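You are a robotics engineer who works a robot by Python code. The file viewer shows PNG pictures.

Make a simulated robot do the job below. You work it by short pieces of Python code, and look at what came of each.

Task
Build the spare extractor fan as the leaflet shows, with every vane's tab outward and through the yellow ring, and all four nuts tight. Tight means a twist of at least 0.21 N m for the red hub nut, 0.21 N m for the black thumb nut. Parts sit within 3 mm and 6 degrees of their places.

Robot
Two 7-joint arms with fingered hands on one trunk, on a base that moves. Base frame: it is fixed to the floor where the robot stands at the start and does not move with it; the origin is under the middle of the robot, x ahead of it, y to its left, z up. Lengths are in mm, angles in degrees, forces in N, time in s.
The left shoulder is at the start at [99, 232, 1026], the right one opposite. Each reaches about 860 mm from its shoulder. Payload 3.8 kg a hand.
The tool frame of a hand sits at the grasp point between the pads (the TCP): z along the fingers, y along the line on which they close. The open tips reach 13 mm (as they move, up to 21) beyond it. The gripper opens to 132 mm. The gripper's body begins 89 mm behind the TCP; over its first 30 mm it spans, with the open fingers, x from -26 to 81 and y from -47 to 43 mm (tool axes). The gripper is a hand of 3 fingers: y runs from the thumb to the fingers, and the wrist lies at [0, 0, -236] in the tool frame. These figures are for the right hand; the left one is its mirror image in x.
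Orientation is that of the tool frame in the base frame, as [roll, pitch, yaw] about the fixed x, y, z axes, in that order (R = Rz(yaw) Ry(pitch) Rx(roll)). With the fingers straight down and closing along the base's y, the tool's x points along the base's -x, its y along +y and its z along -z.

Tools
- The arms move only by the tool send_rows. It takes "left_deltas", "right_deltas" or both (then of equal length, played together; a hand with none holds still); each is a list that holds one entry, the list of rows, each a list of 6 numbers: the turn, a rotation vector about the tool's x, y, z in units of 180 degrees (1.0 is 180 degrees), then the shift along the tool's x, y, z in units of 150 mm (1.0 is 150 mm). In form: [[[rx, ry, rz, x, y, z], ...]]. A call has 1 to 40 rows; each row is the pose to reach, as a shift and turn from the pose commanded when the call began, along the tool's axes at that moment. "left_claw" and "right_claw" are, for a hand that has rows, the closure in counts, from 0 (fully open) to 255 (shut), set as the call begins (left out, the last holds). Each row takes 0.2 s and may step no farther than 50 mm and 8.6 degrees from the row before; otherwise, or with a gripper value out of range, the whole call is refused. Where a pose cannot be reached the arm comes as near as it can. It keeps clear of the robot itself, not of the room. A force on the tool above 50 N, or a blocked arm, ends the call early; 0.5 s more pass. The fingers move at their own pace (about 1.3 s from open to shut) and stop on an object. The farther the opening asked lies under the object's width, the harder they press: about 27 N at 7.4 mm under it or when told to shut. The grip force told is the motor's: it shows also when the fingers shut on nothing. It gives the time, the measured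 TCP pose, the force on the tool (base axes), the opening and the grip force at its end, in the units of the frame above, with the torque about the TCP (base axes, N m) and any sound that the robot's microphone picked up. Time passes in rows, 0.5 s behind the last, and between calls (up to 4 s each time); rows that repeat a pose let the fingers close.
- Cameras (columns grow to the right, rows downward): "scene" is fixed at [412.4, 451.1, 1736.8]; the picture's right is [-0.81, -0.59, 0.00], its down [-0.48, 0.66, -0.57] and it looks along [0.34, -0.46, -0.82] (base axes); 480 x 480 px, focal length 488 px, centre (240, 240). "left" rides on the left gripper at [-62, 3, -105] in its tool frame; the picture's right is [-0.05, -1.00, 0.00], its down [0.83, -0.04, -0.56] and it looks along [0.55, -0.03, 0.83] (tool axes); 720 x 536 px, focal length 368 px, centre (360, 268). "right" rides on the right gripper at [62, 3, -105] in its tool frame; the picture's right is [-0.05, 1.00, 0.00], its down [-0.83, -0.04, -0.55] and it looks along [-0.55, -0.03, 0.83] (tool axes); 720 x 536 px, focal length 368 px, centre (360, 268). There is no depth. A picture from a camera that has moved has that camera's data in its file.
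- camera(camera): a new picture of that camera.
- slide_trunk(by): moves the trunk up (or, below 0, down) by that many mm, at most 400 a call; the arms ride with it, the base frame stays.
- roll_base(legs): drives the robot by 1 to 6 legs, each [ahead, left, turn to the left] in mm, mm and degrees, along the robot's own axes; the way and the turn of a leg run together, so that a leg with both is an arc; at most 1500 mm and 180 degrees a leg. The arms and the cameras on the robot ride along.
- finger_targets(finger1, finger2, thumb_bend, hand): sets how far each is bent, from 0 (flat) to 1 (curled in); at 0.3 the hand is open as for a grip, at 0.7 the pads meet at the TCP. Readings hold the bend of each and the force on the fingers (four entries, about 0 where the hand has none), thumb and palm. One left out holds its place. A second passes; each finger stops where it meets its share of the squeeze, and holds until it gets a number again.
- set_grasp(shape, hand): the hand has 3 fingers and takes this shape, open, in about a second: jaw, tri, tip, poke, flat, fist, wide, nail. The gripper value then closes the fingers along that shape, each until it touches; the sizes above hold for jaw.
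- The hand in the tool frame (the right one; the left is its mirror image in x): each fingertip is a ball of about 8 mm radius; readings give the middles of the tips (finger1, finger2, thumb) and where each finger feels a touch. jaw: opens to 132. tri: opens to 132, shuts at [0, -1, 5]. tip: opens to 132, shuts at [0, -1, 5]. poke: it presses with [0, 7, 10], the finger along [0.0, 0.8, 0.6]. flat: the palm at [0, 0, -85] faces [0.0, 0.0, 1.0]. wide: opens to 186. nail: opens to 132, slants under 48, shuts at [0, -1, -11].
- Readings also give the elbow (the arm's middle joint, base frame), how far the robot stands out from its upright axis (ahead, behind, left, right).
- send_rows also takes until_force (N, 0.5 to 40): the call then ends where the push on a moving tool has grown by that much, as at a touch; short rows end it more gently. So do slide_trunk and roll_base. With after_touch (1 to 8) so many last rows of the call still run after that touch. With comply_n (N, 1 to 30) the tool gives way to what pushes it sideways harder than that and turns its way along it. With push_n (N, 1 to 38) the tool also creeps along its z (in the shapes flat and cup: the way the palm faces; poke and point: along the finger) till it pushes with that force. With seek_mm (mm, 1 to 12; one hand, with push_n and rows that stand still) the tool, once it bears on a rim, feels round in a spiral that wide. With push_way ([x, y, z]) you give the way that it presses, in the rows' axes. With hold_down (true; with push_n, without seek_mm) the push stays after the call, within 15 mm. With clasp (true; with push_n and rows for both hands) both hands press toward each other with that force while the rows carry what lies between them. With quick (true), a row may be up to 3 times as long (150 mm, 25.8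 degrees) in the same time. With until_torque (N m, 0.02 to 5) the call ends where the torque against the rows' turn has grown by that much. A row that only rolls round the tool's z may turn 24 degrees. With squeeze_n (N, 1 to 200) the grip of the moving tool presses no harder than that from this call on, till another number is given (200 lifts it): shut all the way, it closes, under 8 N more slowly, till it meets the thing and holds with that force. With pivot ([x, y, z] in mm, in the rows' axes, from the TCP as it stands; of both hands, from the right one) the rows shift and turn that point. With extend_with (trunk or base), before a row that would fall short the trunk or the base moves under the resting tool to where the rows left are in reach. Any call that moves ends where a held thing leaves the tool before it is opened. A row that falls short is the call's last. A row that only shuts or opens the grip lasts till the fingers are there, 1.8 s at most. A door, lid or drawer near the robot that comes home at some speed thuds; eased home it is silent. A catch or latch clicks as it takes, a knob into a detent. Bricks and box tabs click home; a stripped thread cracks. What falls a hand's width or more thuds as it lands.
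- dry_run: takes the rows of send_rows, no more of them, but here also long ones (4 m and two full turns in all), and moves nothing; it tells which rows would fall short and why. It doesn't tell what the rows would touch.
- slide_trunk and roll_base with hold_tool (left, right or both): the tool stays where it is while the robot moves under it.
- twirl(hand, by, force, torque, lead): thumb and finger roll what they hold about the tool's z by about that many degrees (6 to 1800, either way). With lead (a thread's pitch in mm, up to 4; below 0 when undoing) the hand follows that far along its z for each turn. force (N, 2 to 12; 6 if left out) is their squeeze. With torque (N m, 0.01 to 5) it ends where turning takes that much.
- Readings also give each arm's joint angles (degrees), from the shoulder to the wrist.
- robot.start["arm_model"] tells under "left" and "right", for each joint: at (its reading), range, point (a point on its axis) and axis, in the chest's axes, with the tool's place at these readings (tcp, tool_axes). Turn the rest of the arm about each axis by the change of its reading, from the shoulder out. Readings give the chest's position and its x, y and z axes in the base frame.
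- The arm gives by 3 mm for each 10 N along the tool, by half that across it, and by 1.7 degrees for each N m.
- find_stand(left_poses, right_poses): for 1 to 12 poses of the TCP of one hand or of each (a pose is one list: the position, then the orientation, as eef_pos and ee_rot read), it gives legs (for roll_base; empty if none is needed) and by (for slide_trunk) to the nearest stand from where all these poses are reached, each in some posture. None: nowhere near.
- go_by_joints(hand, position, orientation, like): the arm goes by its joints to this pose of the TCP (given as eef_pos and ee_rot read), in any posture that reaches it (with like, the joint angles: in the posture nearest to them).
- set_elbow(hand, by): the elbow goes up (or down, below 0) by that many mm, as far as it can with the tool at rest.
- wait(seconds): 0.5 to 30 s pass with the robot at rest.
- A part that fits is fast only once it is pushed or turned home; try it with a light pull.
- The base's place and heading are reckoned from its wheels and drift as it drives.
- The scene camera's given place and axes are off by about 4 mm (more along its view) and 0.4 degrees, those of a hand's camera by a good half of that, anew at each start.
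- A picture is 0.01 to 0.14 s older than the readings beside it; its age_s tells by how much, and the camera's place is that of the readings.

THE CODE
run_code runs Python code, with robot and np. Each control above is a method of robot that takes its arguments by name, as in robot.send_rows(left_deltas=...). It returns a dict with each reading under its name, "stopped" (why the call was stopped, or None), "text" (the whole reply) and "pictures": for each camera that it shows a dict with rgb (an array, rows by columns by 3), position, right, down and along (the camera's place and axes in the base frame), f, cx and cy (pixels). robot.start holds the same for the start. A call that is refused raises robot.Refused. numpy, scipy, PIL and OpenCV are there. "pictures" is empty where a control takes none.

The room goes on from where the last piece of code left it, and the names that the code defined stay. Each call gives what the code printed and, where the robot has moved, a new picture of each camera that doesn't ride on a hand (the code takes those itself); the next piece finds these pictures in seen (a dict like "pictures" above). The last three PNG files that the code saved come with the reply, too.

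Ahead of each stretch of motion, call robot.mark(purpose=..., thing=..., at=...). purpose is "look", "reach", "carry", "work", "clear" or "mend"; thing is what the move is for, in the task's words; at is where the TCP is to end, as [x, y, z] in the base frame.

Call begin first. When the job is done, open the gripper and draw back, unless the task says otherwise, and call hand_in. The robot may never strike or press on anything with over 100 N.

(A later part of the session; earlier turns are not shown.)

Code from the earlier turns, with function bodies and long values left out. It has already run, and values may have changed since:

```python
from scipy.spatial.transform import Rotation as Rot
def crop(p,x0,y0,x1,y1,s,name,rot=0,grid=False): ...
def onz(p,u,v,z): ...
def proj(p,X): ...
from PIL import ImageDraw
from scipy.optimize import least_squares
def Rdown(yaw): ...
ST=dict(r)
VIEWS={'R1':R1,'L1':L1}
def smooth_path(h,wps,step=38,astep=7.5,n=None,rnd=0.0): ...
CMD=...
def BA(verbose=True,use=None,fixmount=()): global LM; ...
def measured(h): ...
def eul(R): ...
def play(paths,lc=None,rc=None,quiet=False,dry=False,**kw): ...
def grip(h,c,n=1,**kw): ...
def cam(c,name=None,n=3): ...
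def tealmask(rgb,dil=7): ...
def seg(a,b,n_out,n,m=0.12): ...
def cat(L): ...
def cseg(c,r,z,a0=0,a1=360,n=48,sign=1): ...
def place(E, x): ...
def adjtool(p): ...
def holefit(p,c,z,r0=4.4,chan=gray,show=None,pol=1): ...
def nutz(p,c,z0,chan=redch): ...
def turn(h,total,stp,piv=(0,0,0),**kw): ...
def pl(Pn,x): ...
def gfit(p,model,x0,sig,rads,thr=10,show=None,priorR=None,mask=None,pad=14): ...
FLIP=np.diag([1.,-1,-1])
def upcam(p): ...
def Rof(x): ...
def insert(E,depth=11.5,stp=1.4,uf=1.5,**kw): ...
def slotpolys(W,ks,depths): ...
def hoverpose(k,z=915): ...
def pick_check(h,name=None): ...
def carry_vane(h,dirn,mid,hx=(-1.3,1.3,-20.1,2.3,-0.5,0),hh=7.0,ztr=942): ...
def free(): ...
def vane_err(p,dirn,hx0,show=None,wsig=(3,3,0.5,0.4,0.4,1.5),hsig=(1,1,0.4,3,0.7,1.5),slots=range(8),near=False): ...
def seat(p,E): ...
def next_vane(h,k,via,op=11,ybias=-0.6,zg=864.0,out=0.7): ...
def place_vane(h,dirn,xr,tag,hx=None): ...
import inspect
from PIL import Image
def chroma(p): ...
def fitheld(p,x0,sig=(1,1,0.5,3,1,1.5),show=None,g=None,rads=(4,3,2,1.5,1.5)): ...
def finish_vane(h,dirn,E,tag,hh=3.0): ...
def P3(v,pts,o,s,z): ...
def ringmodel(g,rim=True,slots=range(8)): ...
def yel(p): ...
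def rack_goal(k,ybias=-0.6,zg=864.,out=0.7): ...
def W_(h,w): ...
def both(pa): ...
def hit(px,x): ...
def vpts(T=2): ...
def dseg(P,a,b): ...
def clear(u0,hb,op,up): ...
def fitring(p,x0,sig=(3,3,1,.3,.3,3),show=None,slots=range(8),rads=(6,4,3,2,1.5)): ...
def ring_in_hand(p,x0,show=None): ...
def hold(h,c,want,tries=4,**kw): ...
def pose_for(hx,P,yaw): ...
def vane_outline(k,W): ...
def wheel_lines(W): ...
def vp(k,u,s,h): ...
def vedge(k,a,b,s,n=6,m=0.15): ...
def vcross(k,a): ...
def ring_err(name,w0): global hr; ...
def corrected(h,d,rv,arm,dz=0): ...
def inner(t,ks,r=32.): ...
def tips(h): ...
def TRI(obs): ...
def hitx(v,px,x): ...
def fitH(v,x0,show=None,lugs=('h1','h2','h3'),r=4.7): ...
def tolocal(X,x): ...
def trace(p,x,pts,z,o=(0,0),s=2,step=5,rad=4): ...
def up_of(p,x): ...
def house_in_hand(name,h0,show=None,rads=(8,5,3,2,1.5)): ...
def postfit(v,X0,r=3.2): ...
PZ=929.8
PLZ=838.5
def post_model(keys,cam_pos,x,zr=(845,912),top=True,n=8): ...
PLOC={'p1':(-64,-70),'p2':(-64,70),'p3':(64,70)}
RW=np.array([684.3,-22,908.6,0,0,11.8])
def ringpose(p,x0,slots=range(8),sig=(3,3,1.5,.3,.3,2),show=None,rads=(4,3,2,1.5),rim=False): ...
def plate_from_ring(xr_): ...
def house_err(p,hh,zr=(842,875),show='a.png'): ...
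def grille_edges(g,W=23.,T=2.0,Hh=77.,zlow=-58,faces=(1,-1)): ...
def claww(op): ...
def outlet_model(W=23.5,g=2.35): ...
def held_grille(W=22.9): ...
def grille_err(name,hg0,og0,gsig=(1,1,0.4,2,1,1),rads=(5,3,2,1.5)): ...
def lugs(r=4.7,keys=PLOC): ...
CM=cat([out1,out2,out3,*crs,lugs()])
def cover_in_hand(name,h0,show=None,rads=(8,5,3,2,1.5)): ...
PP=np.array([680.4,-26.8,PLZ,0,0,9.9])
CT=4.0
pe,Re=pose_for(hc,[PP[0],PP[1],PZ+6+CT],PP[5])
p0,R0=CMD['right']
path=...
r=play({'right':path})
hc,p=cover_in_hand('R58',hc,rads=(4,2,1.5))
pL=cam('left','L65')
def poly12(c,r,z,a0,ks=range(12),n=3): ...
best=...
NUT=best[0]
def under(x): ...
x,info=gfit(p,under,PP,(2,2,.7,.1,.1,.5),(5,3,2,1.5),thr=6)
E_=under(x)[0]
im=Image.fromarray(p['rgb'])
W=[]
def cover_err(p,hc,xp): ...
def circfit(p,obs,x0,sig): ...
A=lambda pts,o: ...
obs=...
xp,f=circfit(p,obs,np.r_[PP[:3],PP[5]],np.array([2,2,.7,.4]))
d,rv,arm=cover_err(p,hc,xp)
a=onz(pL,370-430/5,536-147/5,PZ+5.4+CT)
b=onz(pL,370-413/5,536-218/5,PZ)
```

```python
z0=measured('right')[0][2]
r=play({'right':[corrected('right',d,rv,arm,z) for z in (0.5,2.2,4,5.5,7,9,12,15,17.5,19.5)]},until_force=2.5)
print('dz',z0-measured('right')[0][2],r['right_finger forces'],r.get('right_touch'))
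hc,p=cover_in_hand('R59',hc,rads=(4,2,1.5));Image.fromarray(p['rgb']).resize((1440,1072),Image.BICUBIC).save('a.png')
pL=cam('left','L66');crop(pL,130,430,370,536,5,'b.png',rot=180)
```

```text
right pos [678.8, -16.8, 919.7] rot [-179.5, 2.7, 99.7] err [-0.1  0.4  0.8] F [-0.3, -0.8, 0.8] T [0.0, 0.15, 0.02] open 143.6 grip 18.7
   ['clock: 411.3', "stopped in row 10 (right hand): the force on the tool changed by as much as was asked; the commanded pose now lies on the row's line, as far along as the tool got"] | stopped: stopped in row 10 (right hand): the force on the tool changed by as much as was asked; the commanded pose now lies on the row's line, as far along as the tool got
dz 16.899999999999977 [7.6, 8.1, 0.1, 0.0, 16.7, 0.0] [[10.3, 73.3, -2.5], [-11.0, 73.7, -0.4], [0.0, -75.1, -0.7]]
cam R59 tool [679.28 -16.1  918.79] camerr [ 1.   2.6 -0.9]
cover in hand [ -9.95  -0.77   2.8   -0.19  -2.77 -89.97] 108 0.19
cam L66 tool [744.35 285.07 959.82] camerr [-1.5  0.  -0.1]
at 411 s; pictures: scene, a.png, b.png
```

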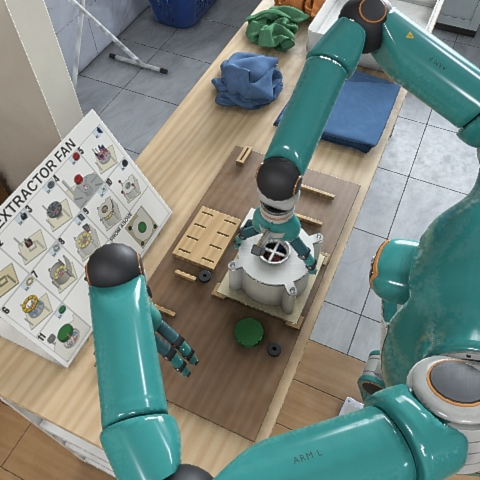

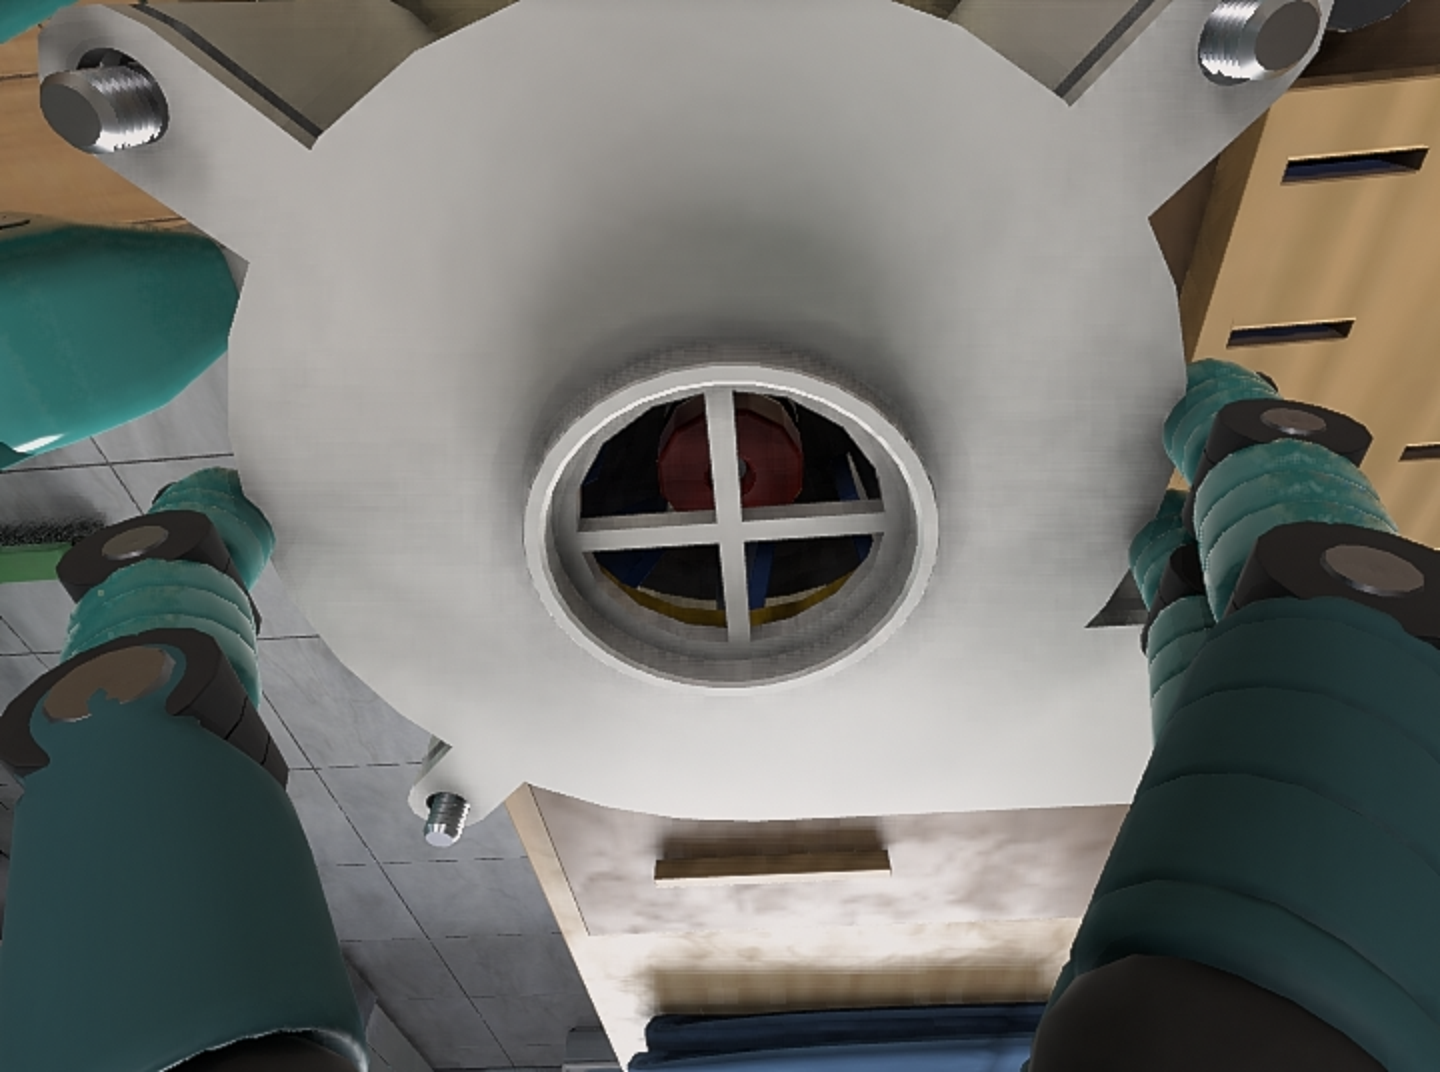

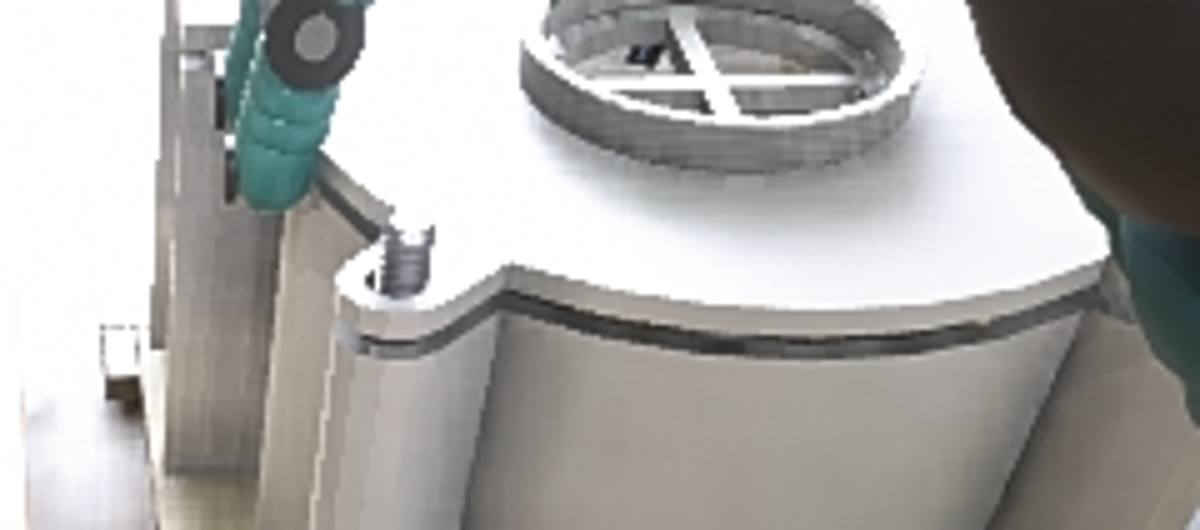

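```python
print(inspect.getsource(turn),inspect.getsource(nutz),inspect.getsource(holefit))
robot.mark(purpose="clear",thing="white cover",at=[780,-340,1020])
r=grip('right',claww(163))
hc,p=cover_in_hand('R60',hc+[0,0,-3,0,0,0],rads=(6,4,2,1.5));t,Rr=adjtool(p);print('cover',t+Rr@FLIP@hc[:3],eul(Rr@FLIP@Rof(hc)))
pL=cam('left','L67');crop(pL,130,430,370,536,5,'b.png',rot=180)
def fitnut(p,c0,z=846.,show=None,sig=(3,3,.7),ks=range(12)):
    best=None
    for a0 in (0,10,20):
        x,info=gfit(p,lambda x:cat([poly12(x[:2],14.2,x[2],x[3],ks=ks),cseg(x[:2],4.4,x[2],n=12)]),[c0[0],c0[1],z,a0],(*sig,10),(5,3,2,1.5),thr=7,show=True,mask=tealmask(p['rgb'],3))
        if best is None or info['mad']<best[1]['mad']: best=(x,info)
    if show: best[1]['im'].save(show)
    print('nut',best[0],best[1]['n'],best[1]['mad']);return best[0]
xn=fitnut(pL,LM['n3'],show='a.png')
print([l for l in r['text'].split('\n') if 'joint' in l])
```

```text
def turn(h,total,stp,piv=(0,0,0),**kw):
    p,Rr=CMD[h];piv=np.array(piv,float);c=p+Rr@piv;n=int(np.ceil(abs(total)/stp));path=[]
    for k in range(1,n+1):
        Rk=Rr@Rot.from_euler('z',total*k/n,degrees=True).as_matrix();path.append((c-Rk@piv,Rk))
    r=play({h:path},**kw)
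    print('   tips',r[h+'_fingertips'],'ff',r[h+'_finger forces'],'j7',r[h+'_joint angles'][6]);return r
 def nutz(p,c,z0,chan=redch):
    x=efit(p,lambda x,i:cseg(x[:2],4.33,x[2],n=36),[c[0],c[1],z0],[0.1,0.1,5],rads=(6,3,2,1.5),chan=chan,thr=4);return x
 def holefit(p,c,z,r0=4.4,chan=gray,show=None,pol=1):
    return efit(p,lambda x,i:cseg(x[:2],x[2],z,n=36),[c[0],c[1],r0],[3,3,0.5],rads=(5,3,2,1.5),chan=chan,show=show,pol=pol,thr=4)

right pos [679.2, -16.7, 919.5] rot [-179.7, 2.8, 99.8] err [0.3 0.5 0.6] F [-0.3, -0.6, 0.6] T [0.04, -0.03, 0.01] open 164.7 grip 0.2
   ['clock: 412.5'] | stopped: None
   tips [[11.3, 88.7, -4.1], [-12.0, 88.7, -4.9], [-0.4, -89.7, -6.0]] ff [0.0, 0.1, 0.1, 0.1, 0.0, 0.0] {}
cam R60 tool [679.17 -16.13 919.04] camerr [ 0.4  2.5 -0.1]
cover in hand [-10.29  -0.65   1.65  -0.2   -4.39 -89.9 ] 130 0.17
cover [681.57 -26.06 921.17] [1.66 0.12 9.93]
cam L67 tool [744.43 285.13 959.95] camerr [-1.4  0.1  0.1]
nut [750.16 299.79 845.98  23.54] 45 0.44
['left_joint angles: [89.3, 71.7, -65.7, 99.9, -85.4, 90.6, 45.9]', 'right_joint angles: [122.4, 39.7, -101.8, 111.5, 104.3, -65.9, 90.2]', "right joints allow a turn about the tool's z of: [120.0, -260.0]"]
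at 413 s; pictures: scene, b.png, a.png
```

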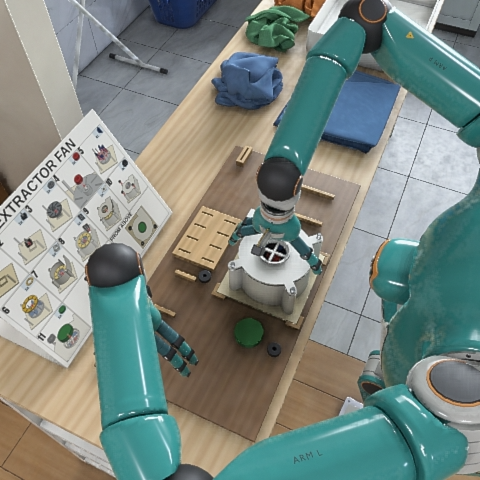

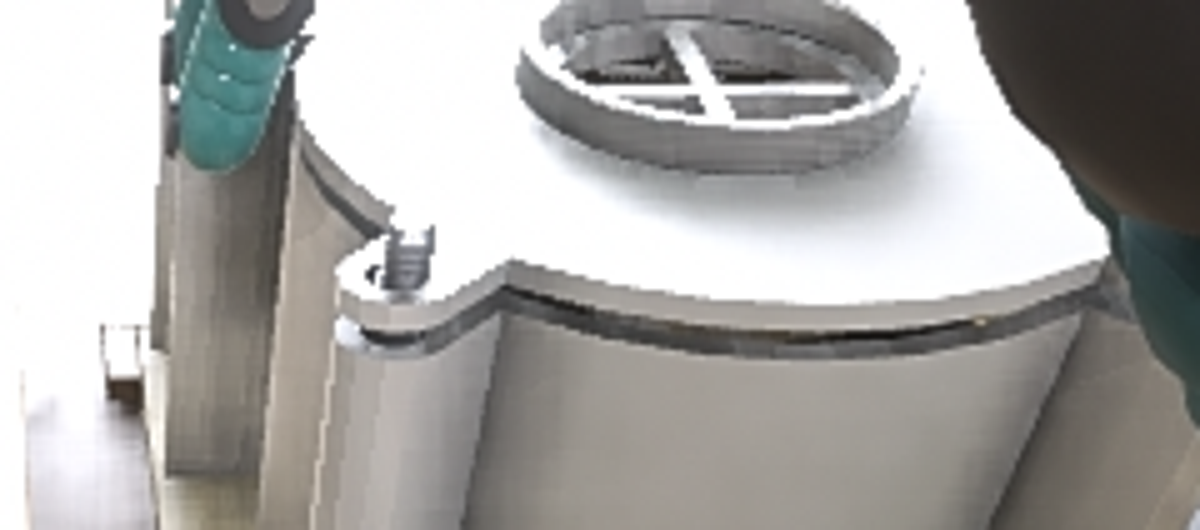

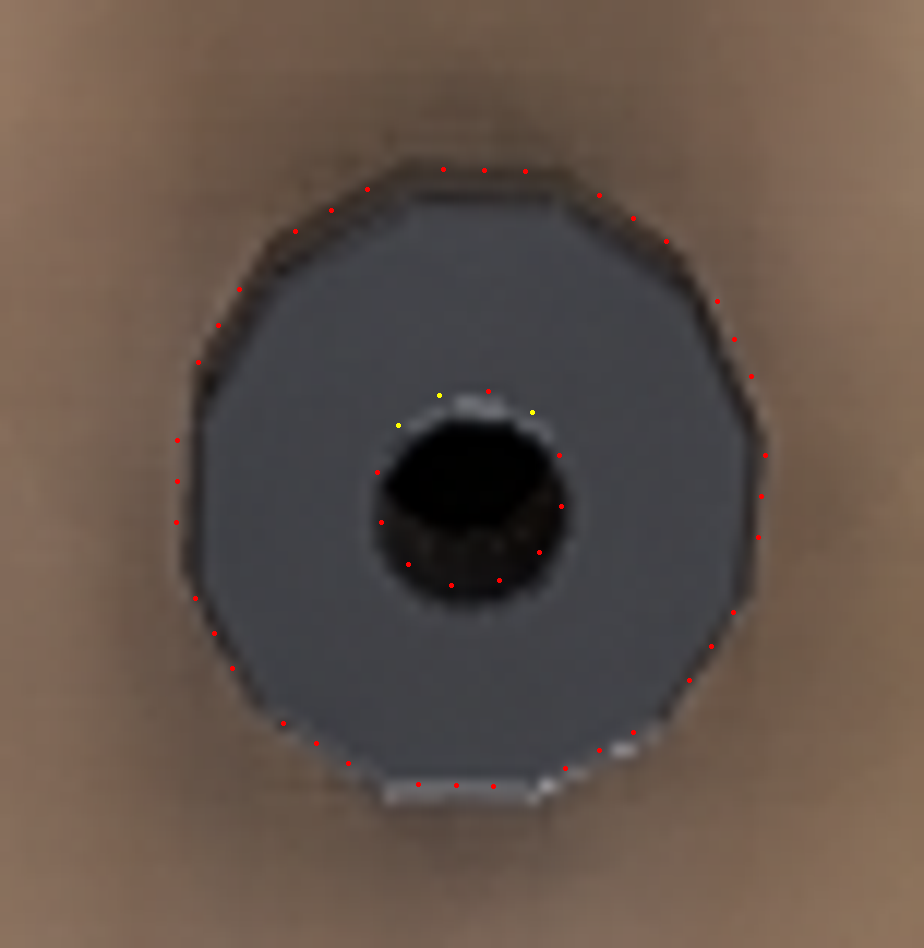

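```python
q_=pl(np.array([[0,61,0]]),PP)[0];p0,R0=CMD['right'];R1_=Rdown(99.8)
robot.mark(purpose="mend",thing="white cover",at=[float(q_[0]),float(q_[1]),930])
r=play({'right':[(p0+[0,0,8],R0),(p0+[0,0,22],R1_),(p0+[-2,12,32],R1_)]})
r=play({'right':[(np.r_[p0[:2]*(1-f)+q_[:2]*f,z],R1_) for f,z in ((0.45,952),(0.65,952),(0.85,951),(1,950),(1,948),(1,945),(1,942))]},rc=claww(6))
print(r['right_fingertips'])
p=cam('right','R61');Image.fromarray(p['rgb']).resize((1080,804),Image.BICUBIC).save('a.png')
pL=cam('left','L68');crop(pL,130,430,370,536,5,'b.png',rot=180)
```

```text
right pos [678.1, -4.4, 950.1] rot [-179.9, 0.3, 99.8] err [ 1.2  0.8 -0.8] F [-0.4, 0.6, 0.5] T [0.03, -0.02, -0.03] open 164.7 grip 0.0
   ['clock: 413.5'] | stopped: None
right pos [669.8, 33.4, 942.1] rot [-179.9, 0.2, 99.8] err [-0.1  0.1  0.1] F [-0.1, -0.2, -0.2] T [0.0, 0.02, 0.0] open 46.7 grip 0.0
   ['clock: 415.5'] | stopped: None
[[11.7, 24.0, 5.6], [-11.9, 24.3, 5.7], [0.0, -39.7, 4.4]]
cam R61 tool [670.12  33.8  941.39] camerr [ 0.6  1.3 -1.7]
cam L68 tool [744.41 285.07 959.9 ] camerr [-1.3  0.   0.1]
at 416 s; pictures: scene, a.png, b.png
```

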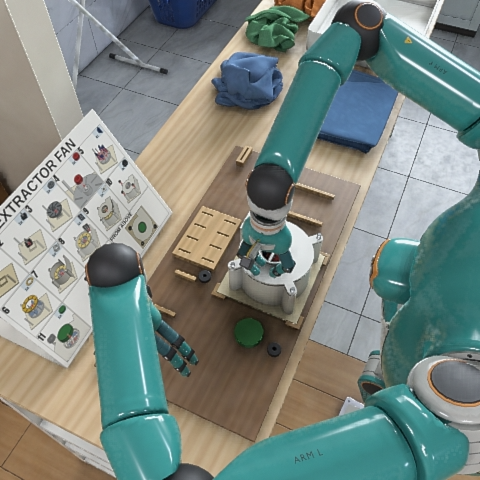

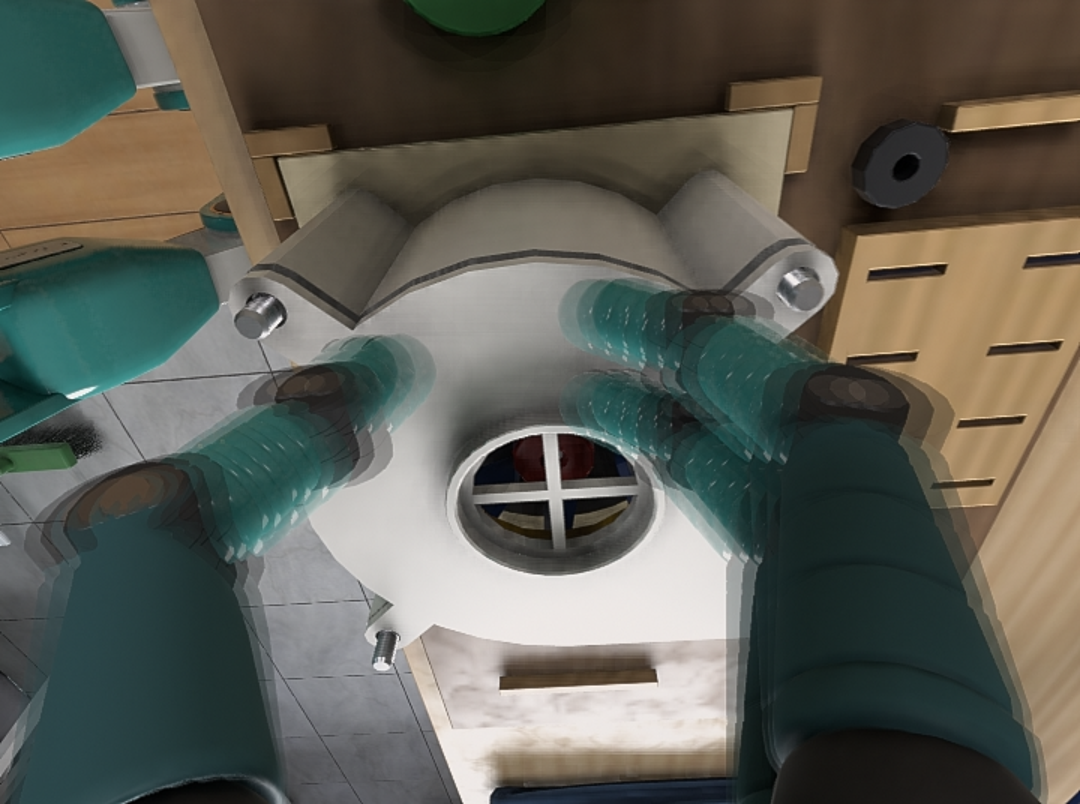

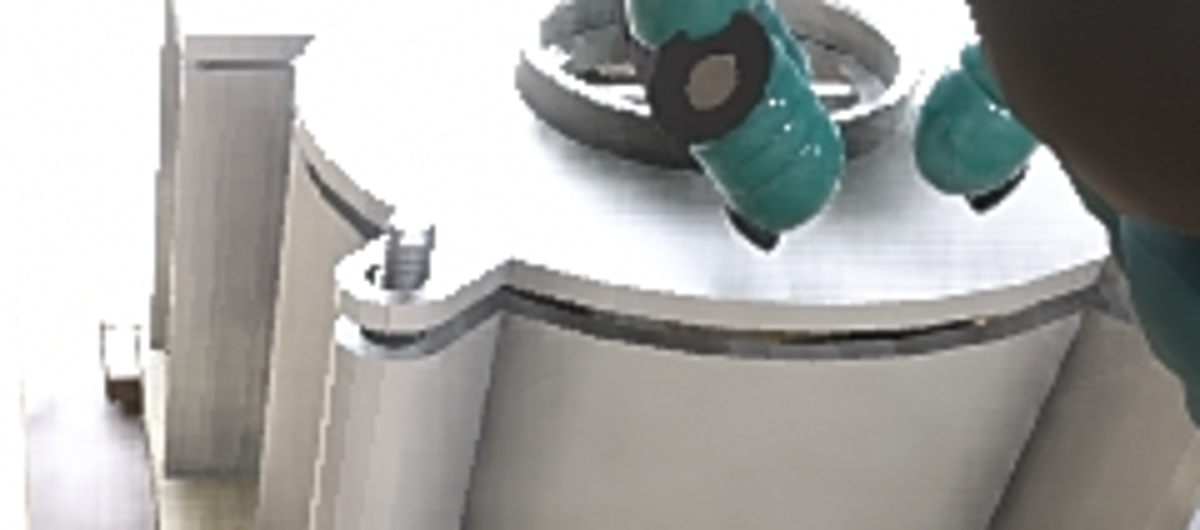

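```python
p0,R0=CMD['right']
r=play({'right':[(np.r_[p0[:2],z],R0) for z in (941,939.5,937.5,935.5,933.5,931.5,930,928.5)]},until_force=6)
print(r['right_fingertips'],r['right_finger forces'],r.get('right_touch'))
p=cam('right','R62');Image.fromarray(p['rgb']).resize((1080,804),Image.BICUBIC).save('a.png')
pL=cam('left','L69');crop(pL,130,430,370,536,5,'b.png',rot=180)
```

```text
right pos [669.5, 32.6, 935.0] rot [-179.9, 0.2, 99.8] err [-0.4 -0.8 -0.6] F [0.2, 0.1, 1.0] T [0.03, 0.0, 0.03] open 6.0 grip 0.0
   ['clock: 418.0', "stopped in row 7 (right hand): the force on the tool changed by as much as was asked; the commanded pose now lies on the row's line, as far along as the tool got"] | stopped: stopped in row 7 (right hand): the force on the tool changed by as much as was asked; the commanded pose now lies on the row's line, as far along as the tool got
[[12.6, 11.1, 5.4], [-11.6, 10.8, 5.8], [0.0, -12.3, 4.2]] [0.0, 0.0, 0.1, 0.0, 0.8, 0.0] [None, None, [5.3, -14.3, 15.0]]
cam R62 tool [670.02  33.88 934.81] camerr [ 0.6  1.9 -1.7]
cam L69 tool [744.33 285.03 959.92] camerr [-1.5 -0.1  0.1]
at 418 s; pictures: scene, a.png, b.png
```

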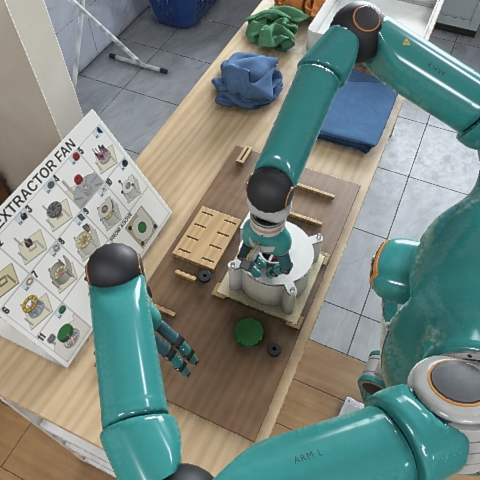

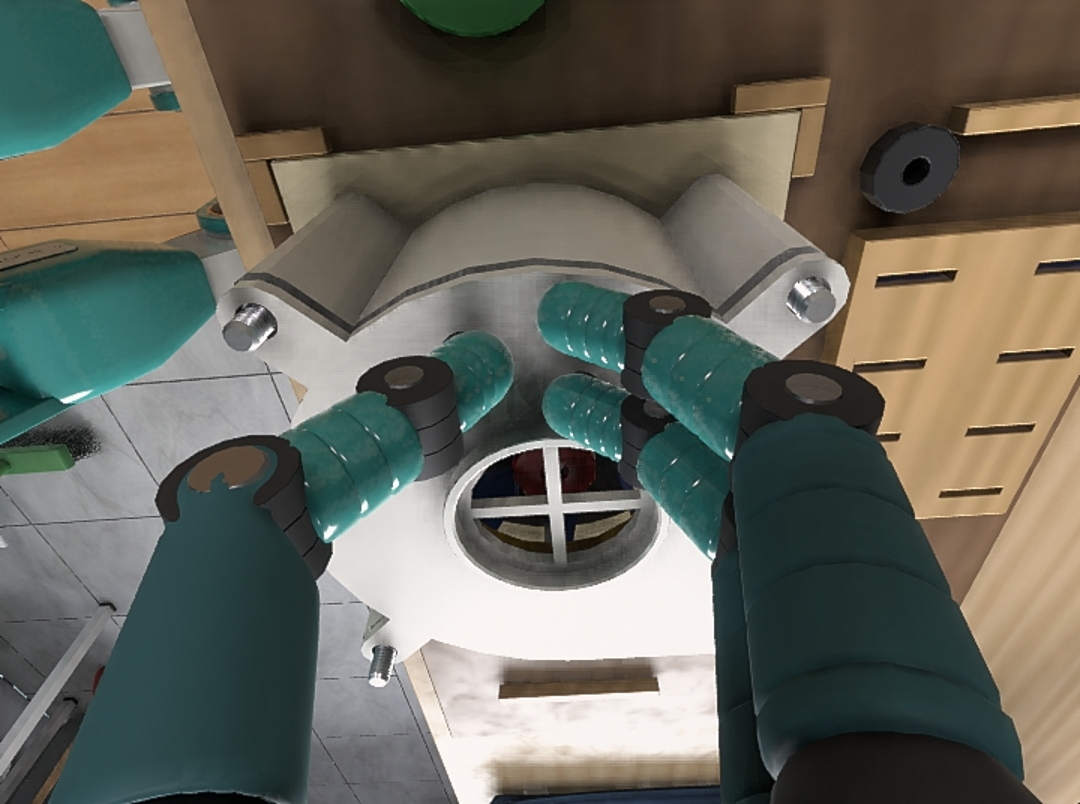

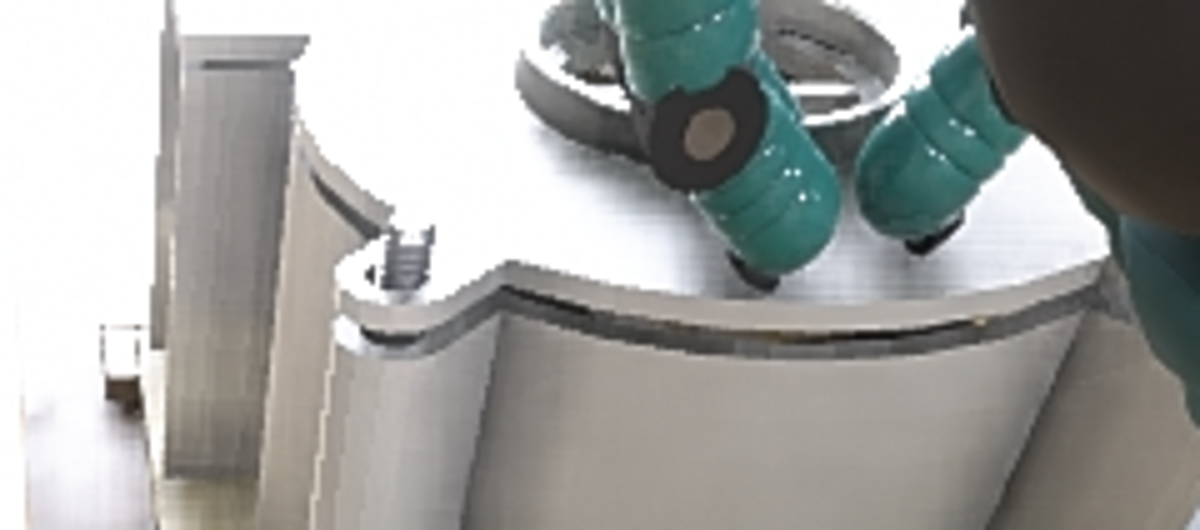

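```python
p=VIEWS['R62']
im=Image.fromarray(p['rgb']);W=[np.array(im.crop(b).resize((560,560),Image.BICUBIC)) for b in ((135,180,205,250),(505,160,575,230),(225,405,295,475))]
p2_=VIEWS['R60'];im=Image.fromarray(p2_['rgb']);W2=[np.array(im.crop(b).resize((560,560),Image.BICUBIC)) for b in ((10,10,90,90),(590,0,670,80),(185,370,255,440))]
Image.fromarray(np.vstack([np.hstack(W),np.hstack(W2)])).save('a.png')
hc2,info=gfit(upcam(p),lambda x:place(CM,x),up_of(p,np.r_[681.57,-26.06,921.17,1.66,0.12,9.93]),(3,3,3,3,3,3),(5,3,2,1.5),mask=tealmask(p['rgb']),show='b.png')
t,Rr=adjtool(p);xc=np.r_[t+Rr@FLIP@hc2[:3],0,0,0];Rc=Rr@FLIP@Rof(hc2);print(xc,eul(Rc),info['mad'])
for k in PLOC:
    h_=xc[:3]+Rc@np.r_[PLOC[k],0];x,info=gfit(p,lambda x:cseg(x[:2],3.0,PZ,n=16),pl(np.array([[*PLOC[k],0]]),PP)[0][:2]+[0,0.7],(2,2),(4,2,1.5));print(k,'hole',h_,'post',x,'hole-post',h_[:2]-x,info['mad'])
crop(VIEWS['L65'],275,460,305,510,18,'c.png',rot=180)
```

```text
[681.83 -26.09 920.32   0.     0.     0.  ] [ 1.67 -0.07  9.93] 0.16
p1 hole [ 630.85 -106.05  918.21] post [ 631.06 -106.71] hole-post [-0.2   0.67] 0.08
p2 hole [606.72  31.8  922.29] post [605.52  30.93] hole-post [1.19 0.87] 0.16
p3 hole [732.8   53.87 922.44] post [732.21  53.64] hole-post [0.58 0.23] 0.12
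at 418 s; pictures: a.png, b.png, c.png
```

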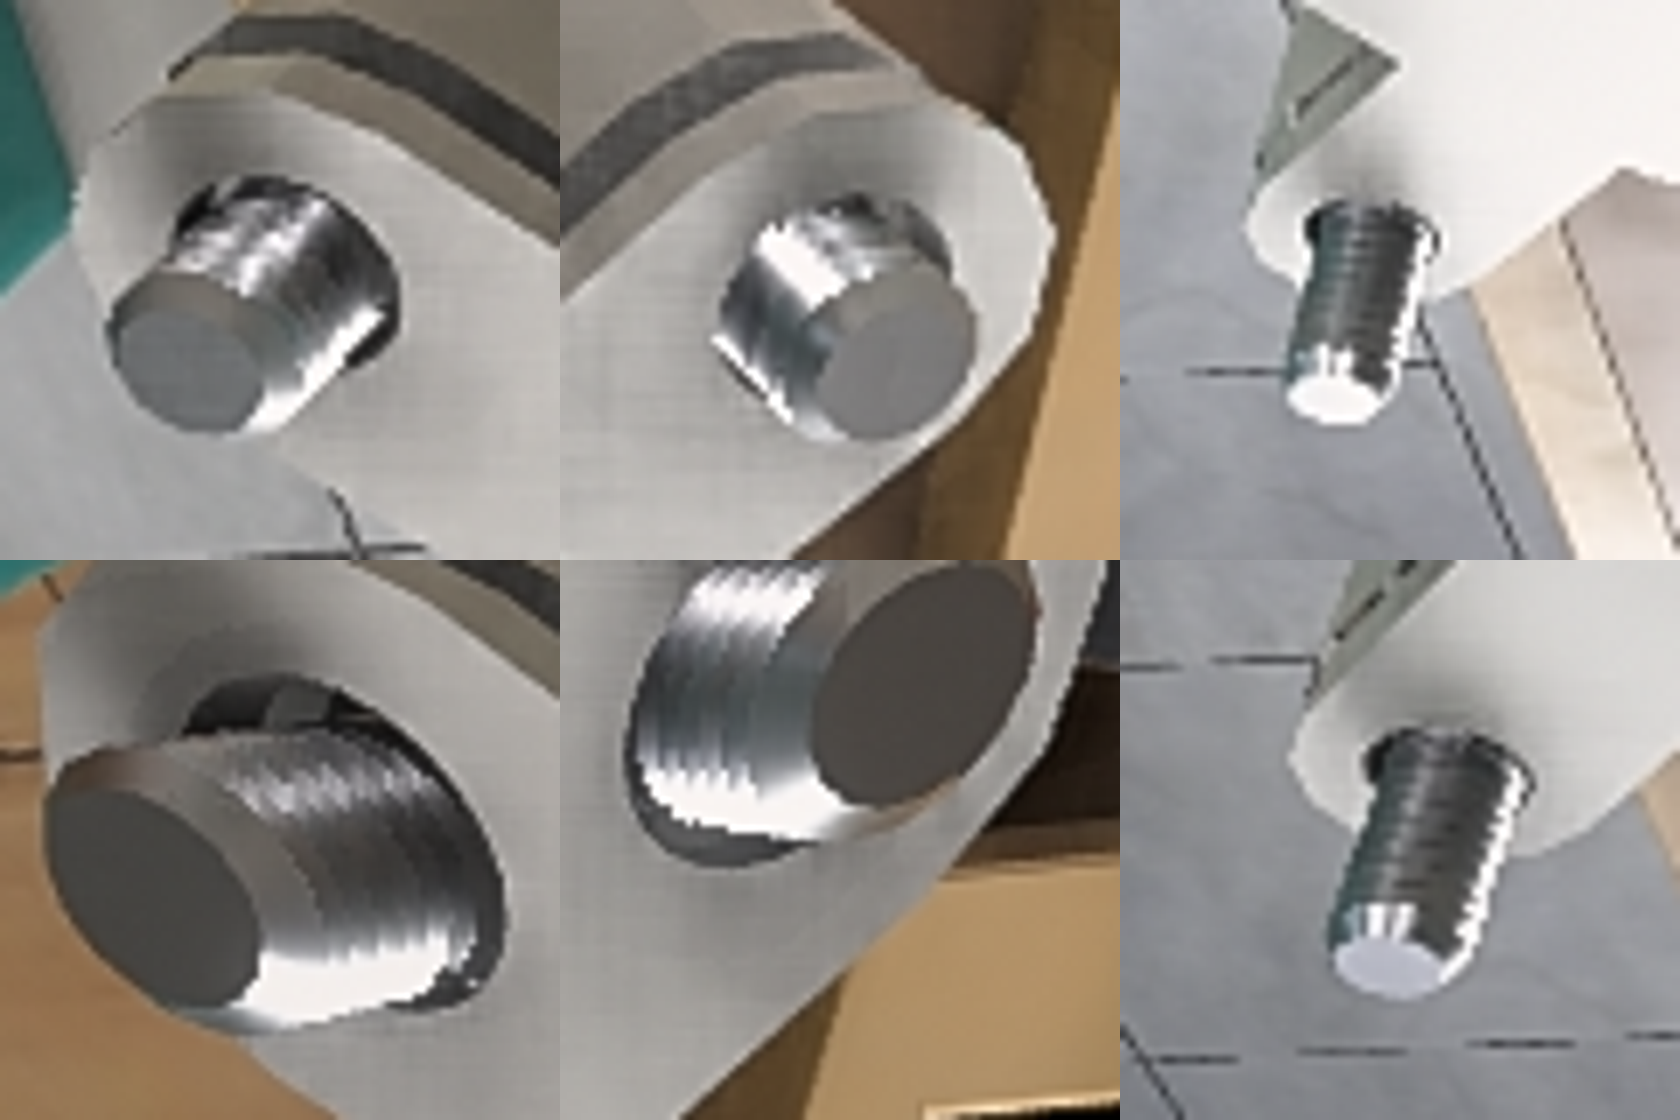

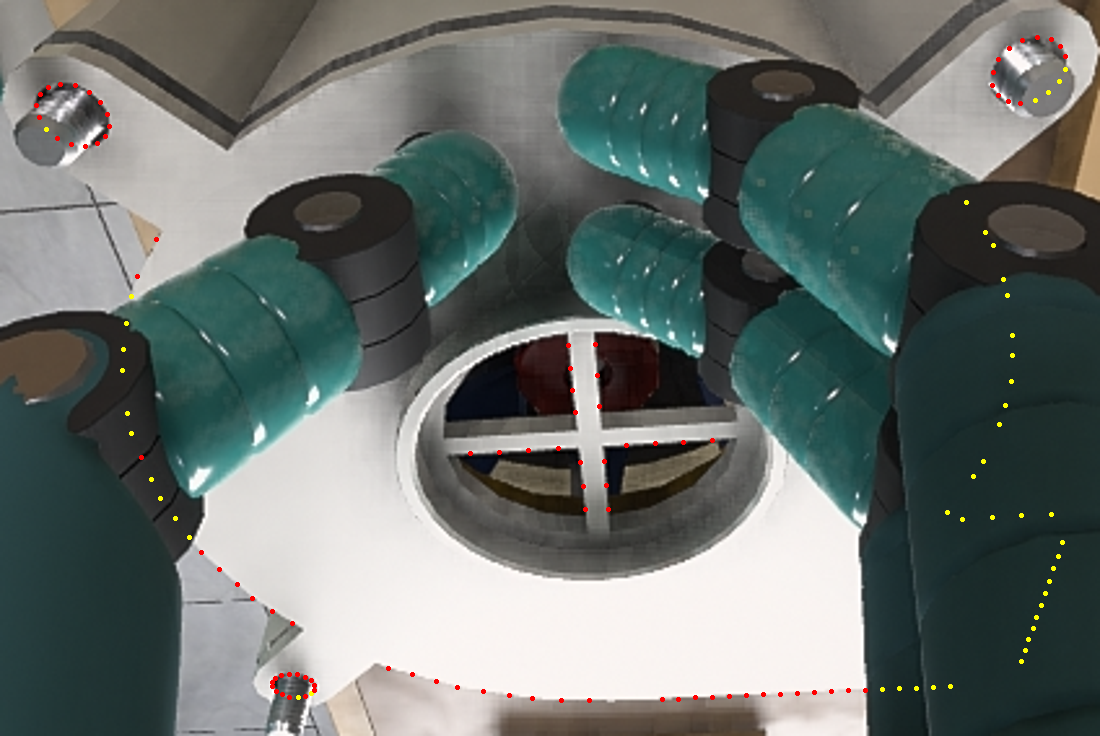

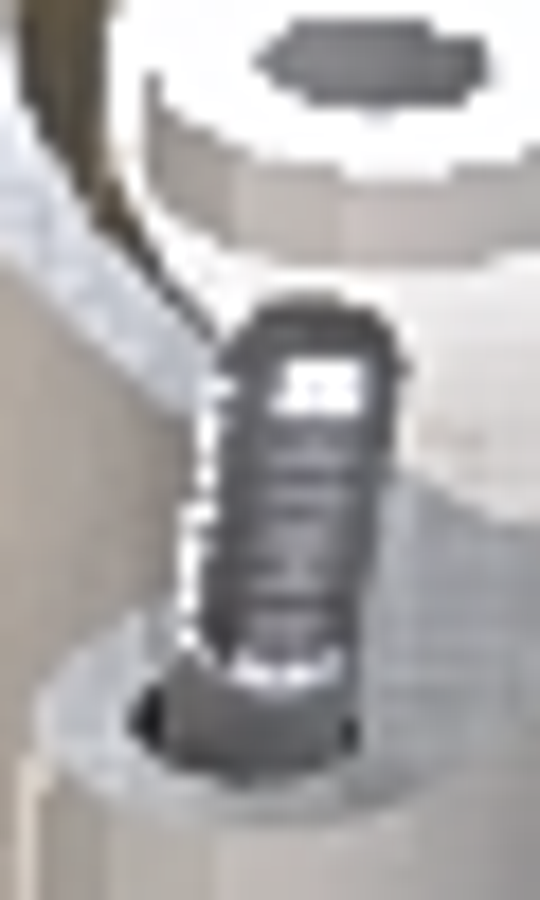

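```python
import inspect
pR=cam('right','cv_r9'); pL=cam('left','cv_l9')
Image.fromarray(pR['rgb']).resize((1440,1072),Image.BICUBIC).save('a.png')
Image.fromarray(pL['rgb']).resize((1440,1072),Image.BICUBIC).save('b.png')
crop(pL,130,430,370,536,5,'c.png',rot=180)
print({k:ST[k] for k in ST if k.startswith('right')})
```

```text
cam cv_r9 tool [670.02  33.88 934.81] camerr [ 0.6  1.9 -1.7]
cam cv_l9 tool [744.33 285.03 959.92] camerr [-1.5 -0.1  0.1]
{'right_eef_pos': [669.5, 32.6, 935.0], 'right_ee_rot': [-179.9, 0.2, 99.8], 'right_wrist_force': [0.2, 0.1, 1.0], 'right_torque': [0.03, 0.0, 0.03], 'right_opening': 6.0, 'right_finger_force': 0.0, 'right_shape': 'wide', 'right_bend': [0.69, 0.68, 0.68], 'right_finger forces': [0.0, 0.0, 0.1, 0.0, 0.8, 0.0], 'right_fingertips': [[12.6, 11.1, 5.4], [-11.6, 10.8, 5.8], [0.0, -12.3, 4.2]], 'right_joint angles': [123.2, 33.9, -98.3, 105.8, 106.9, -66.3, 90.9], 'right_elbow': [692.6, -240.9, 1284.8], "right joints allow a turn about the tool's z of": [120.0, -260.0], 'right_mean force': [-0.64, 0.04, 0.15], 'right_touch': [None, None, [5.3, -14.3, 15.0]]}
at 418 s; pictures: a.png, b.png, c.png
```

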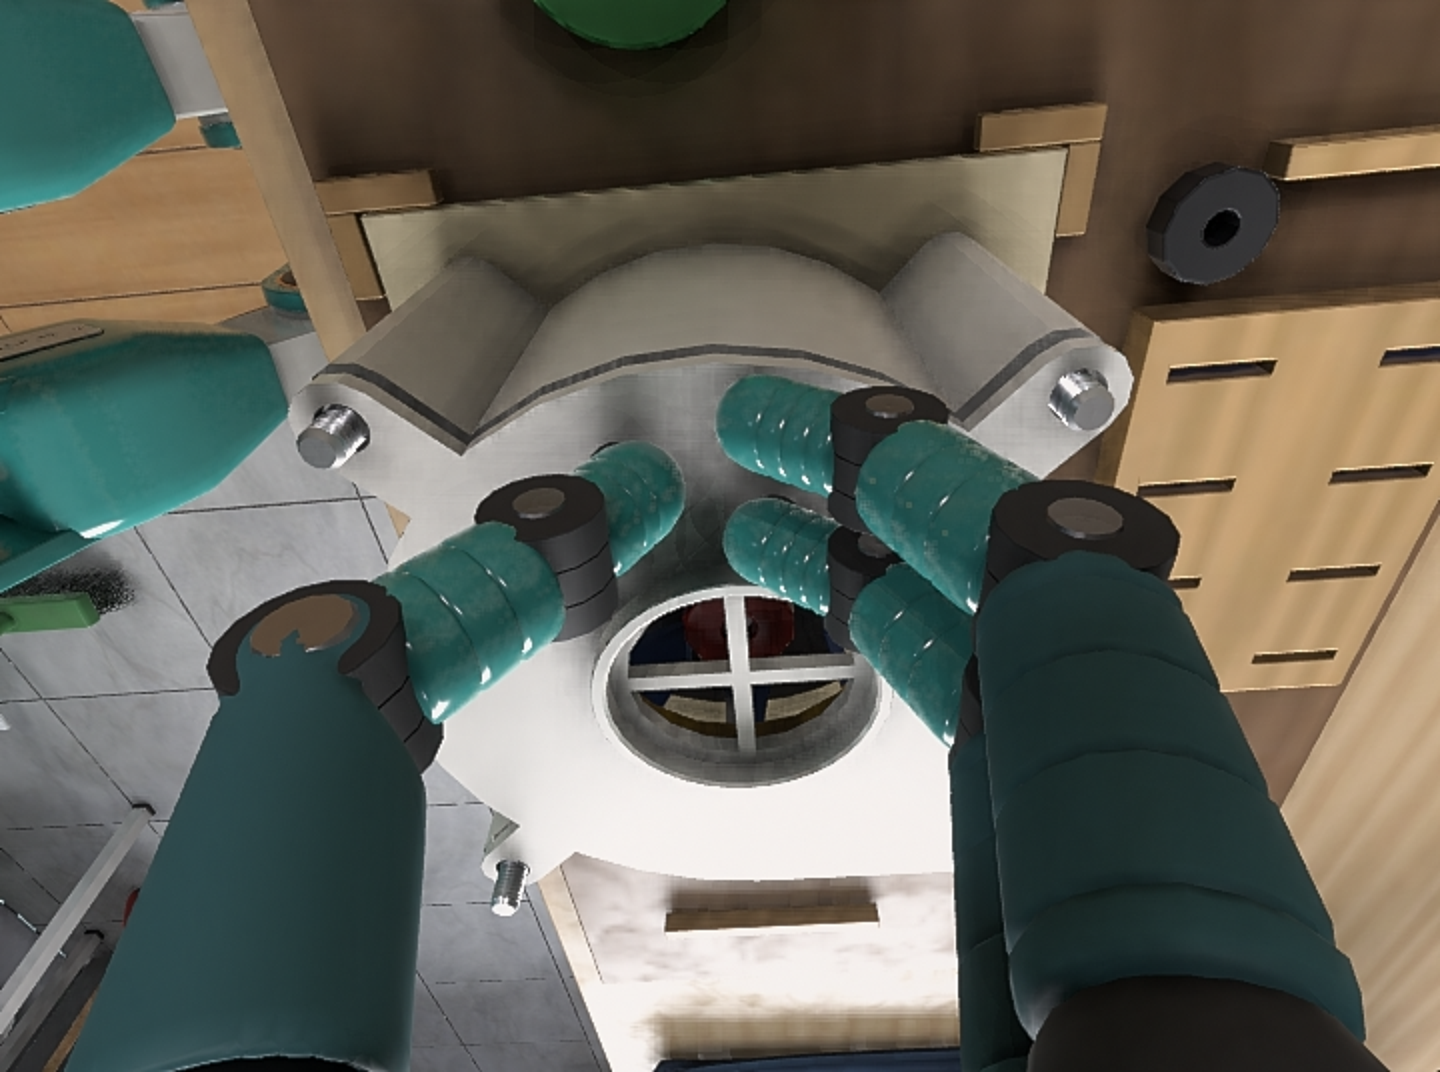

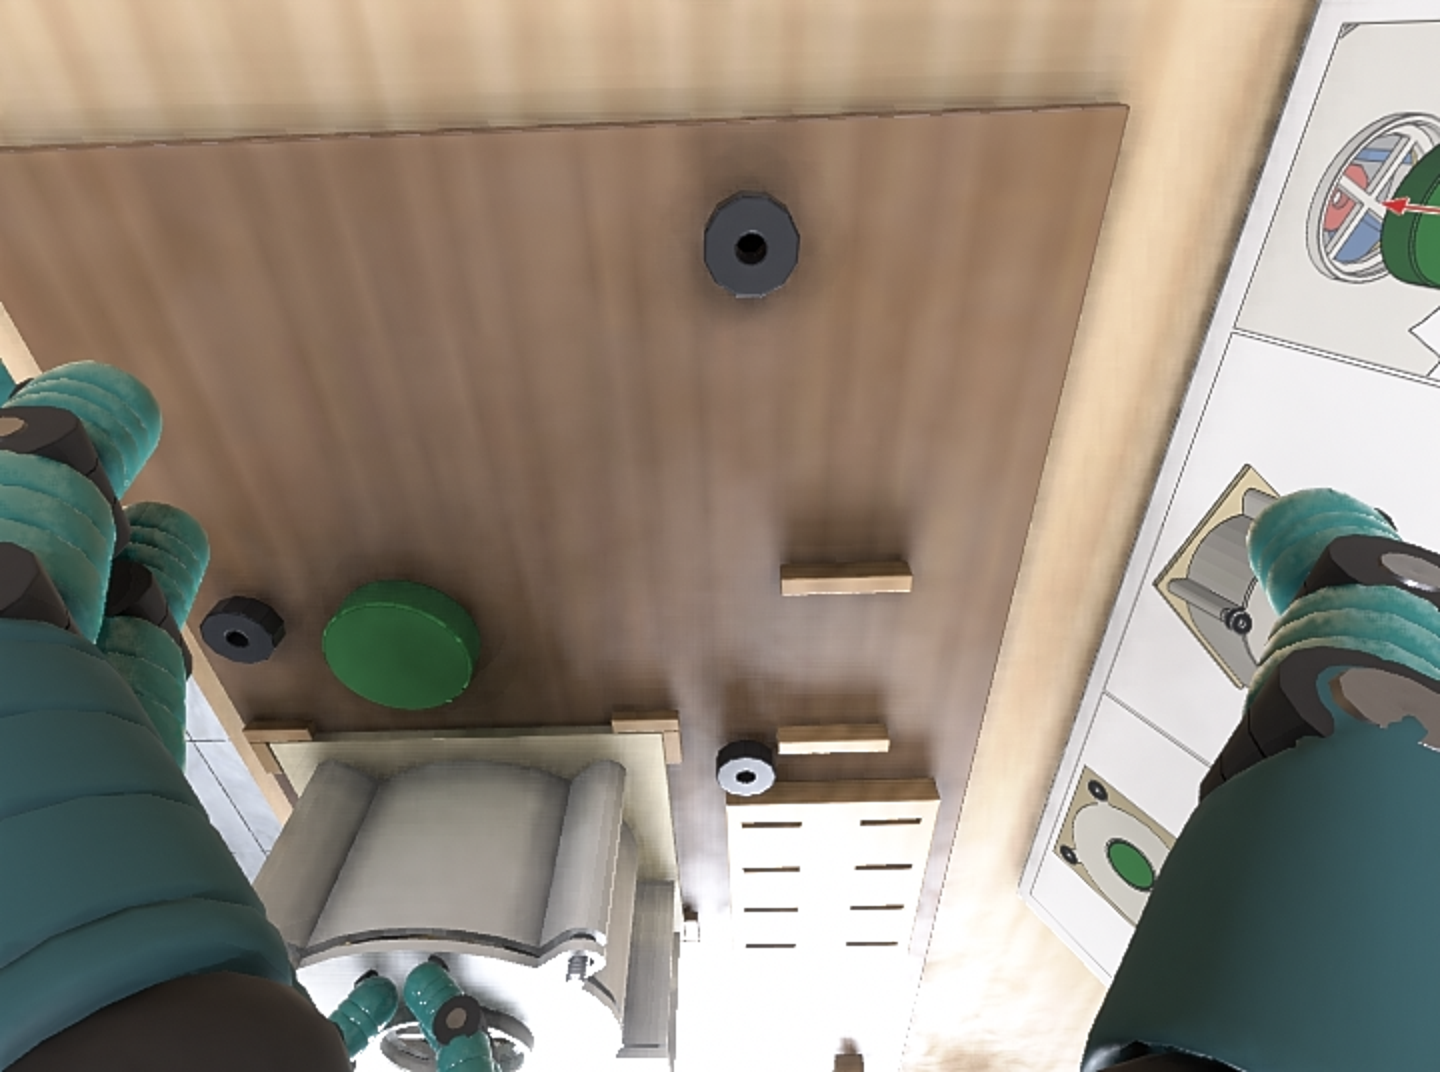

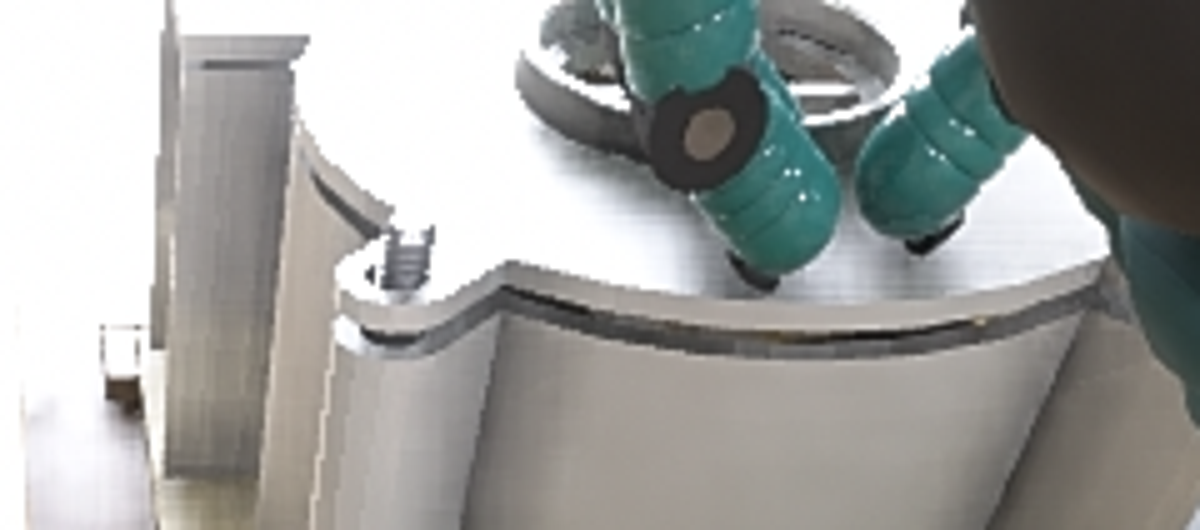

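```python
crop(pR,130,175,220,255,12,'a.png')
crop(pR,495,155,585,235,12,'b.png')
crop(pR,225,400,295,470,12,'c.png')
```

```text
at 418 s; pictures: a.png, b.png, c.png
```

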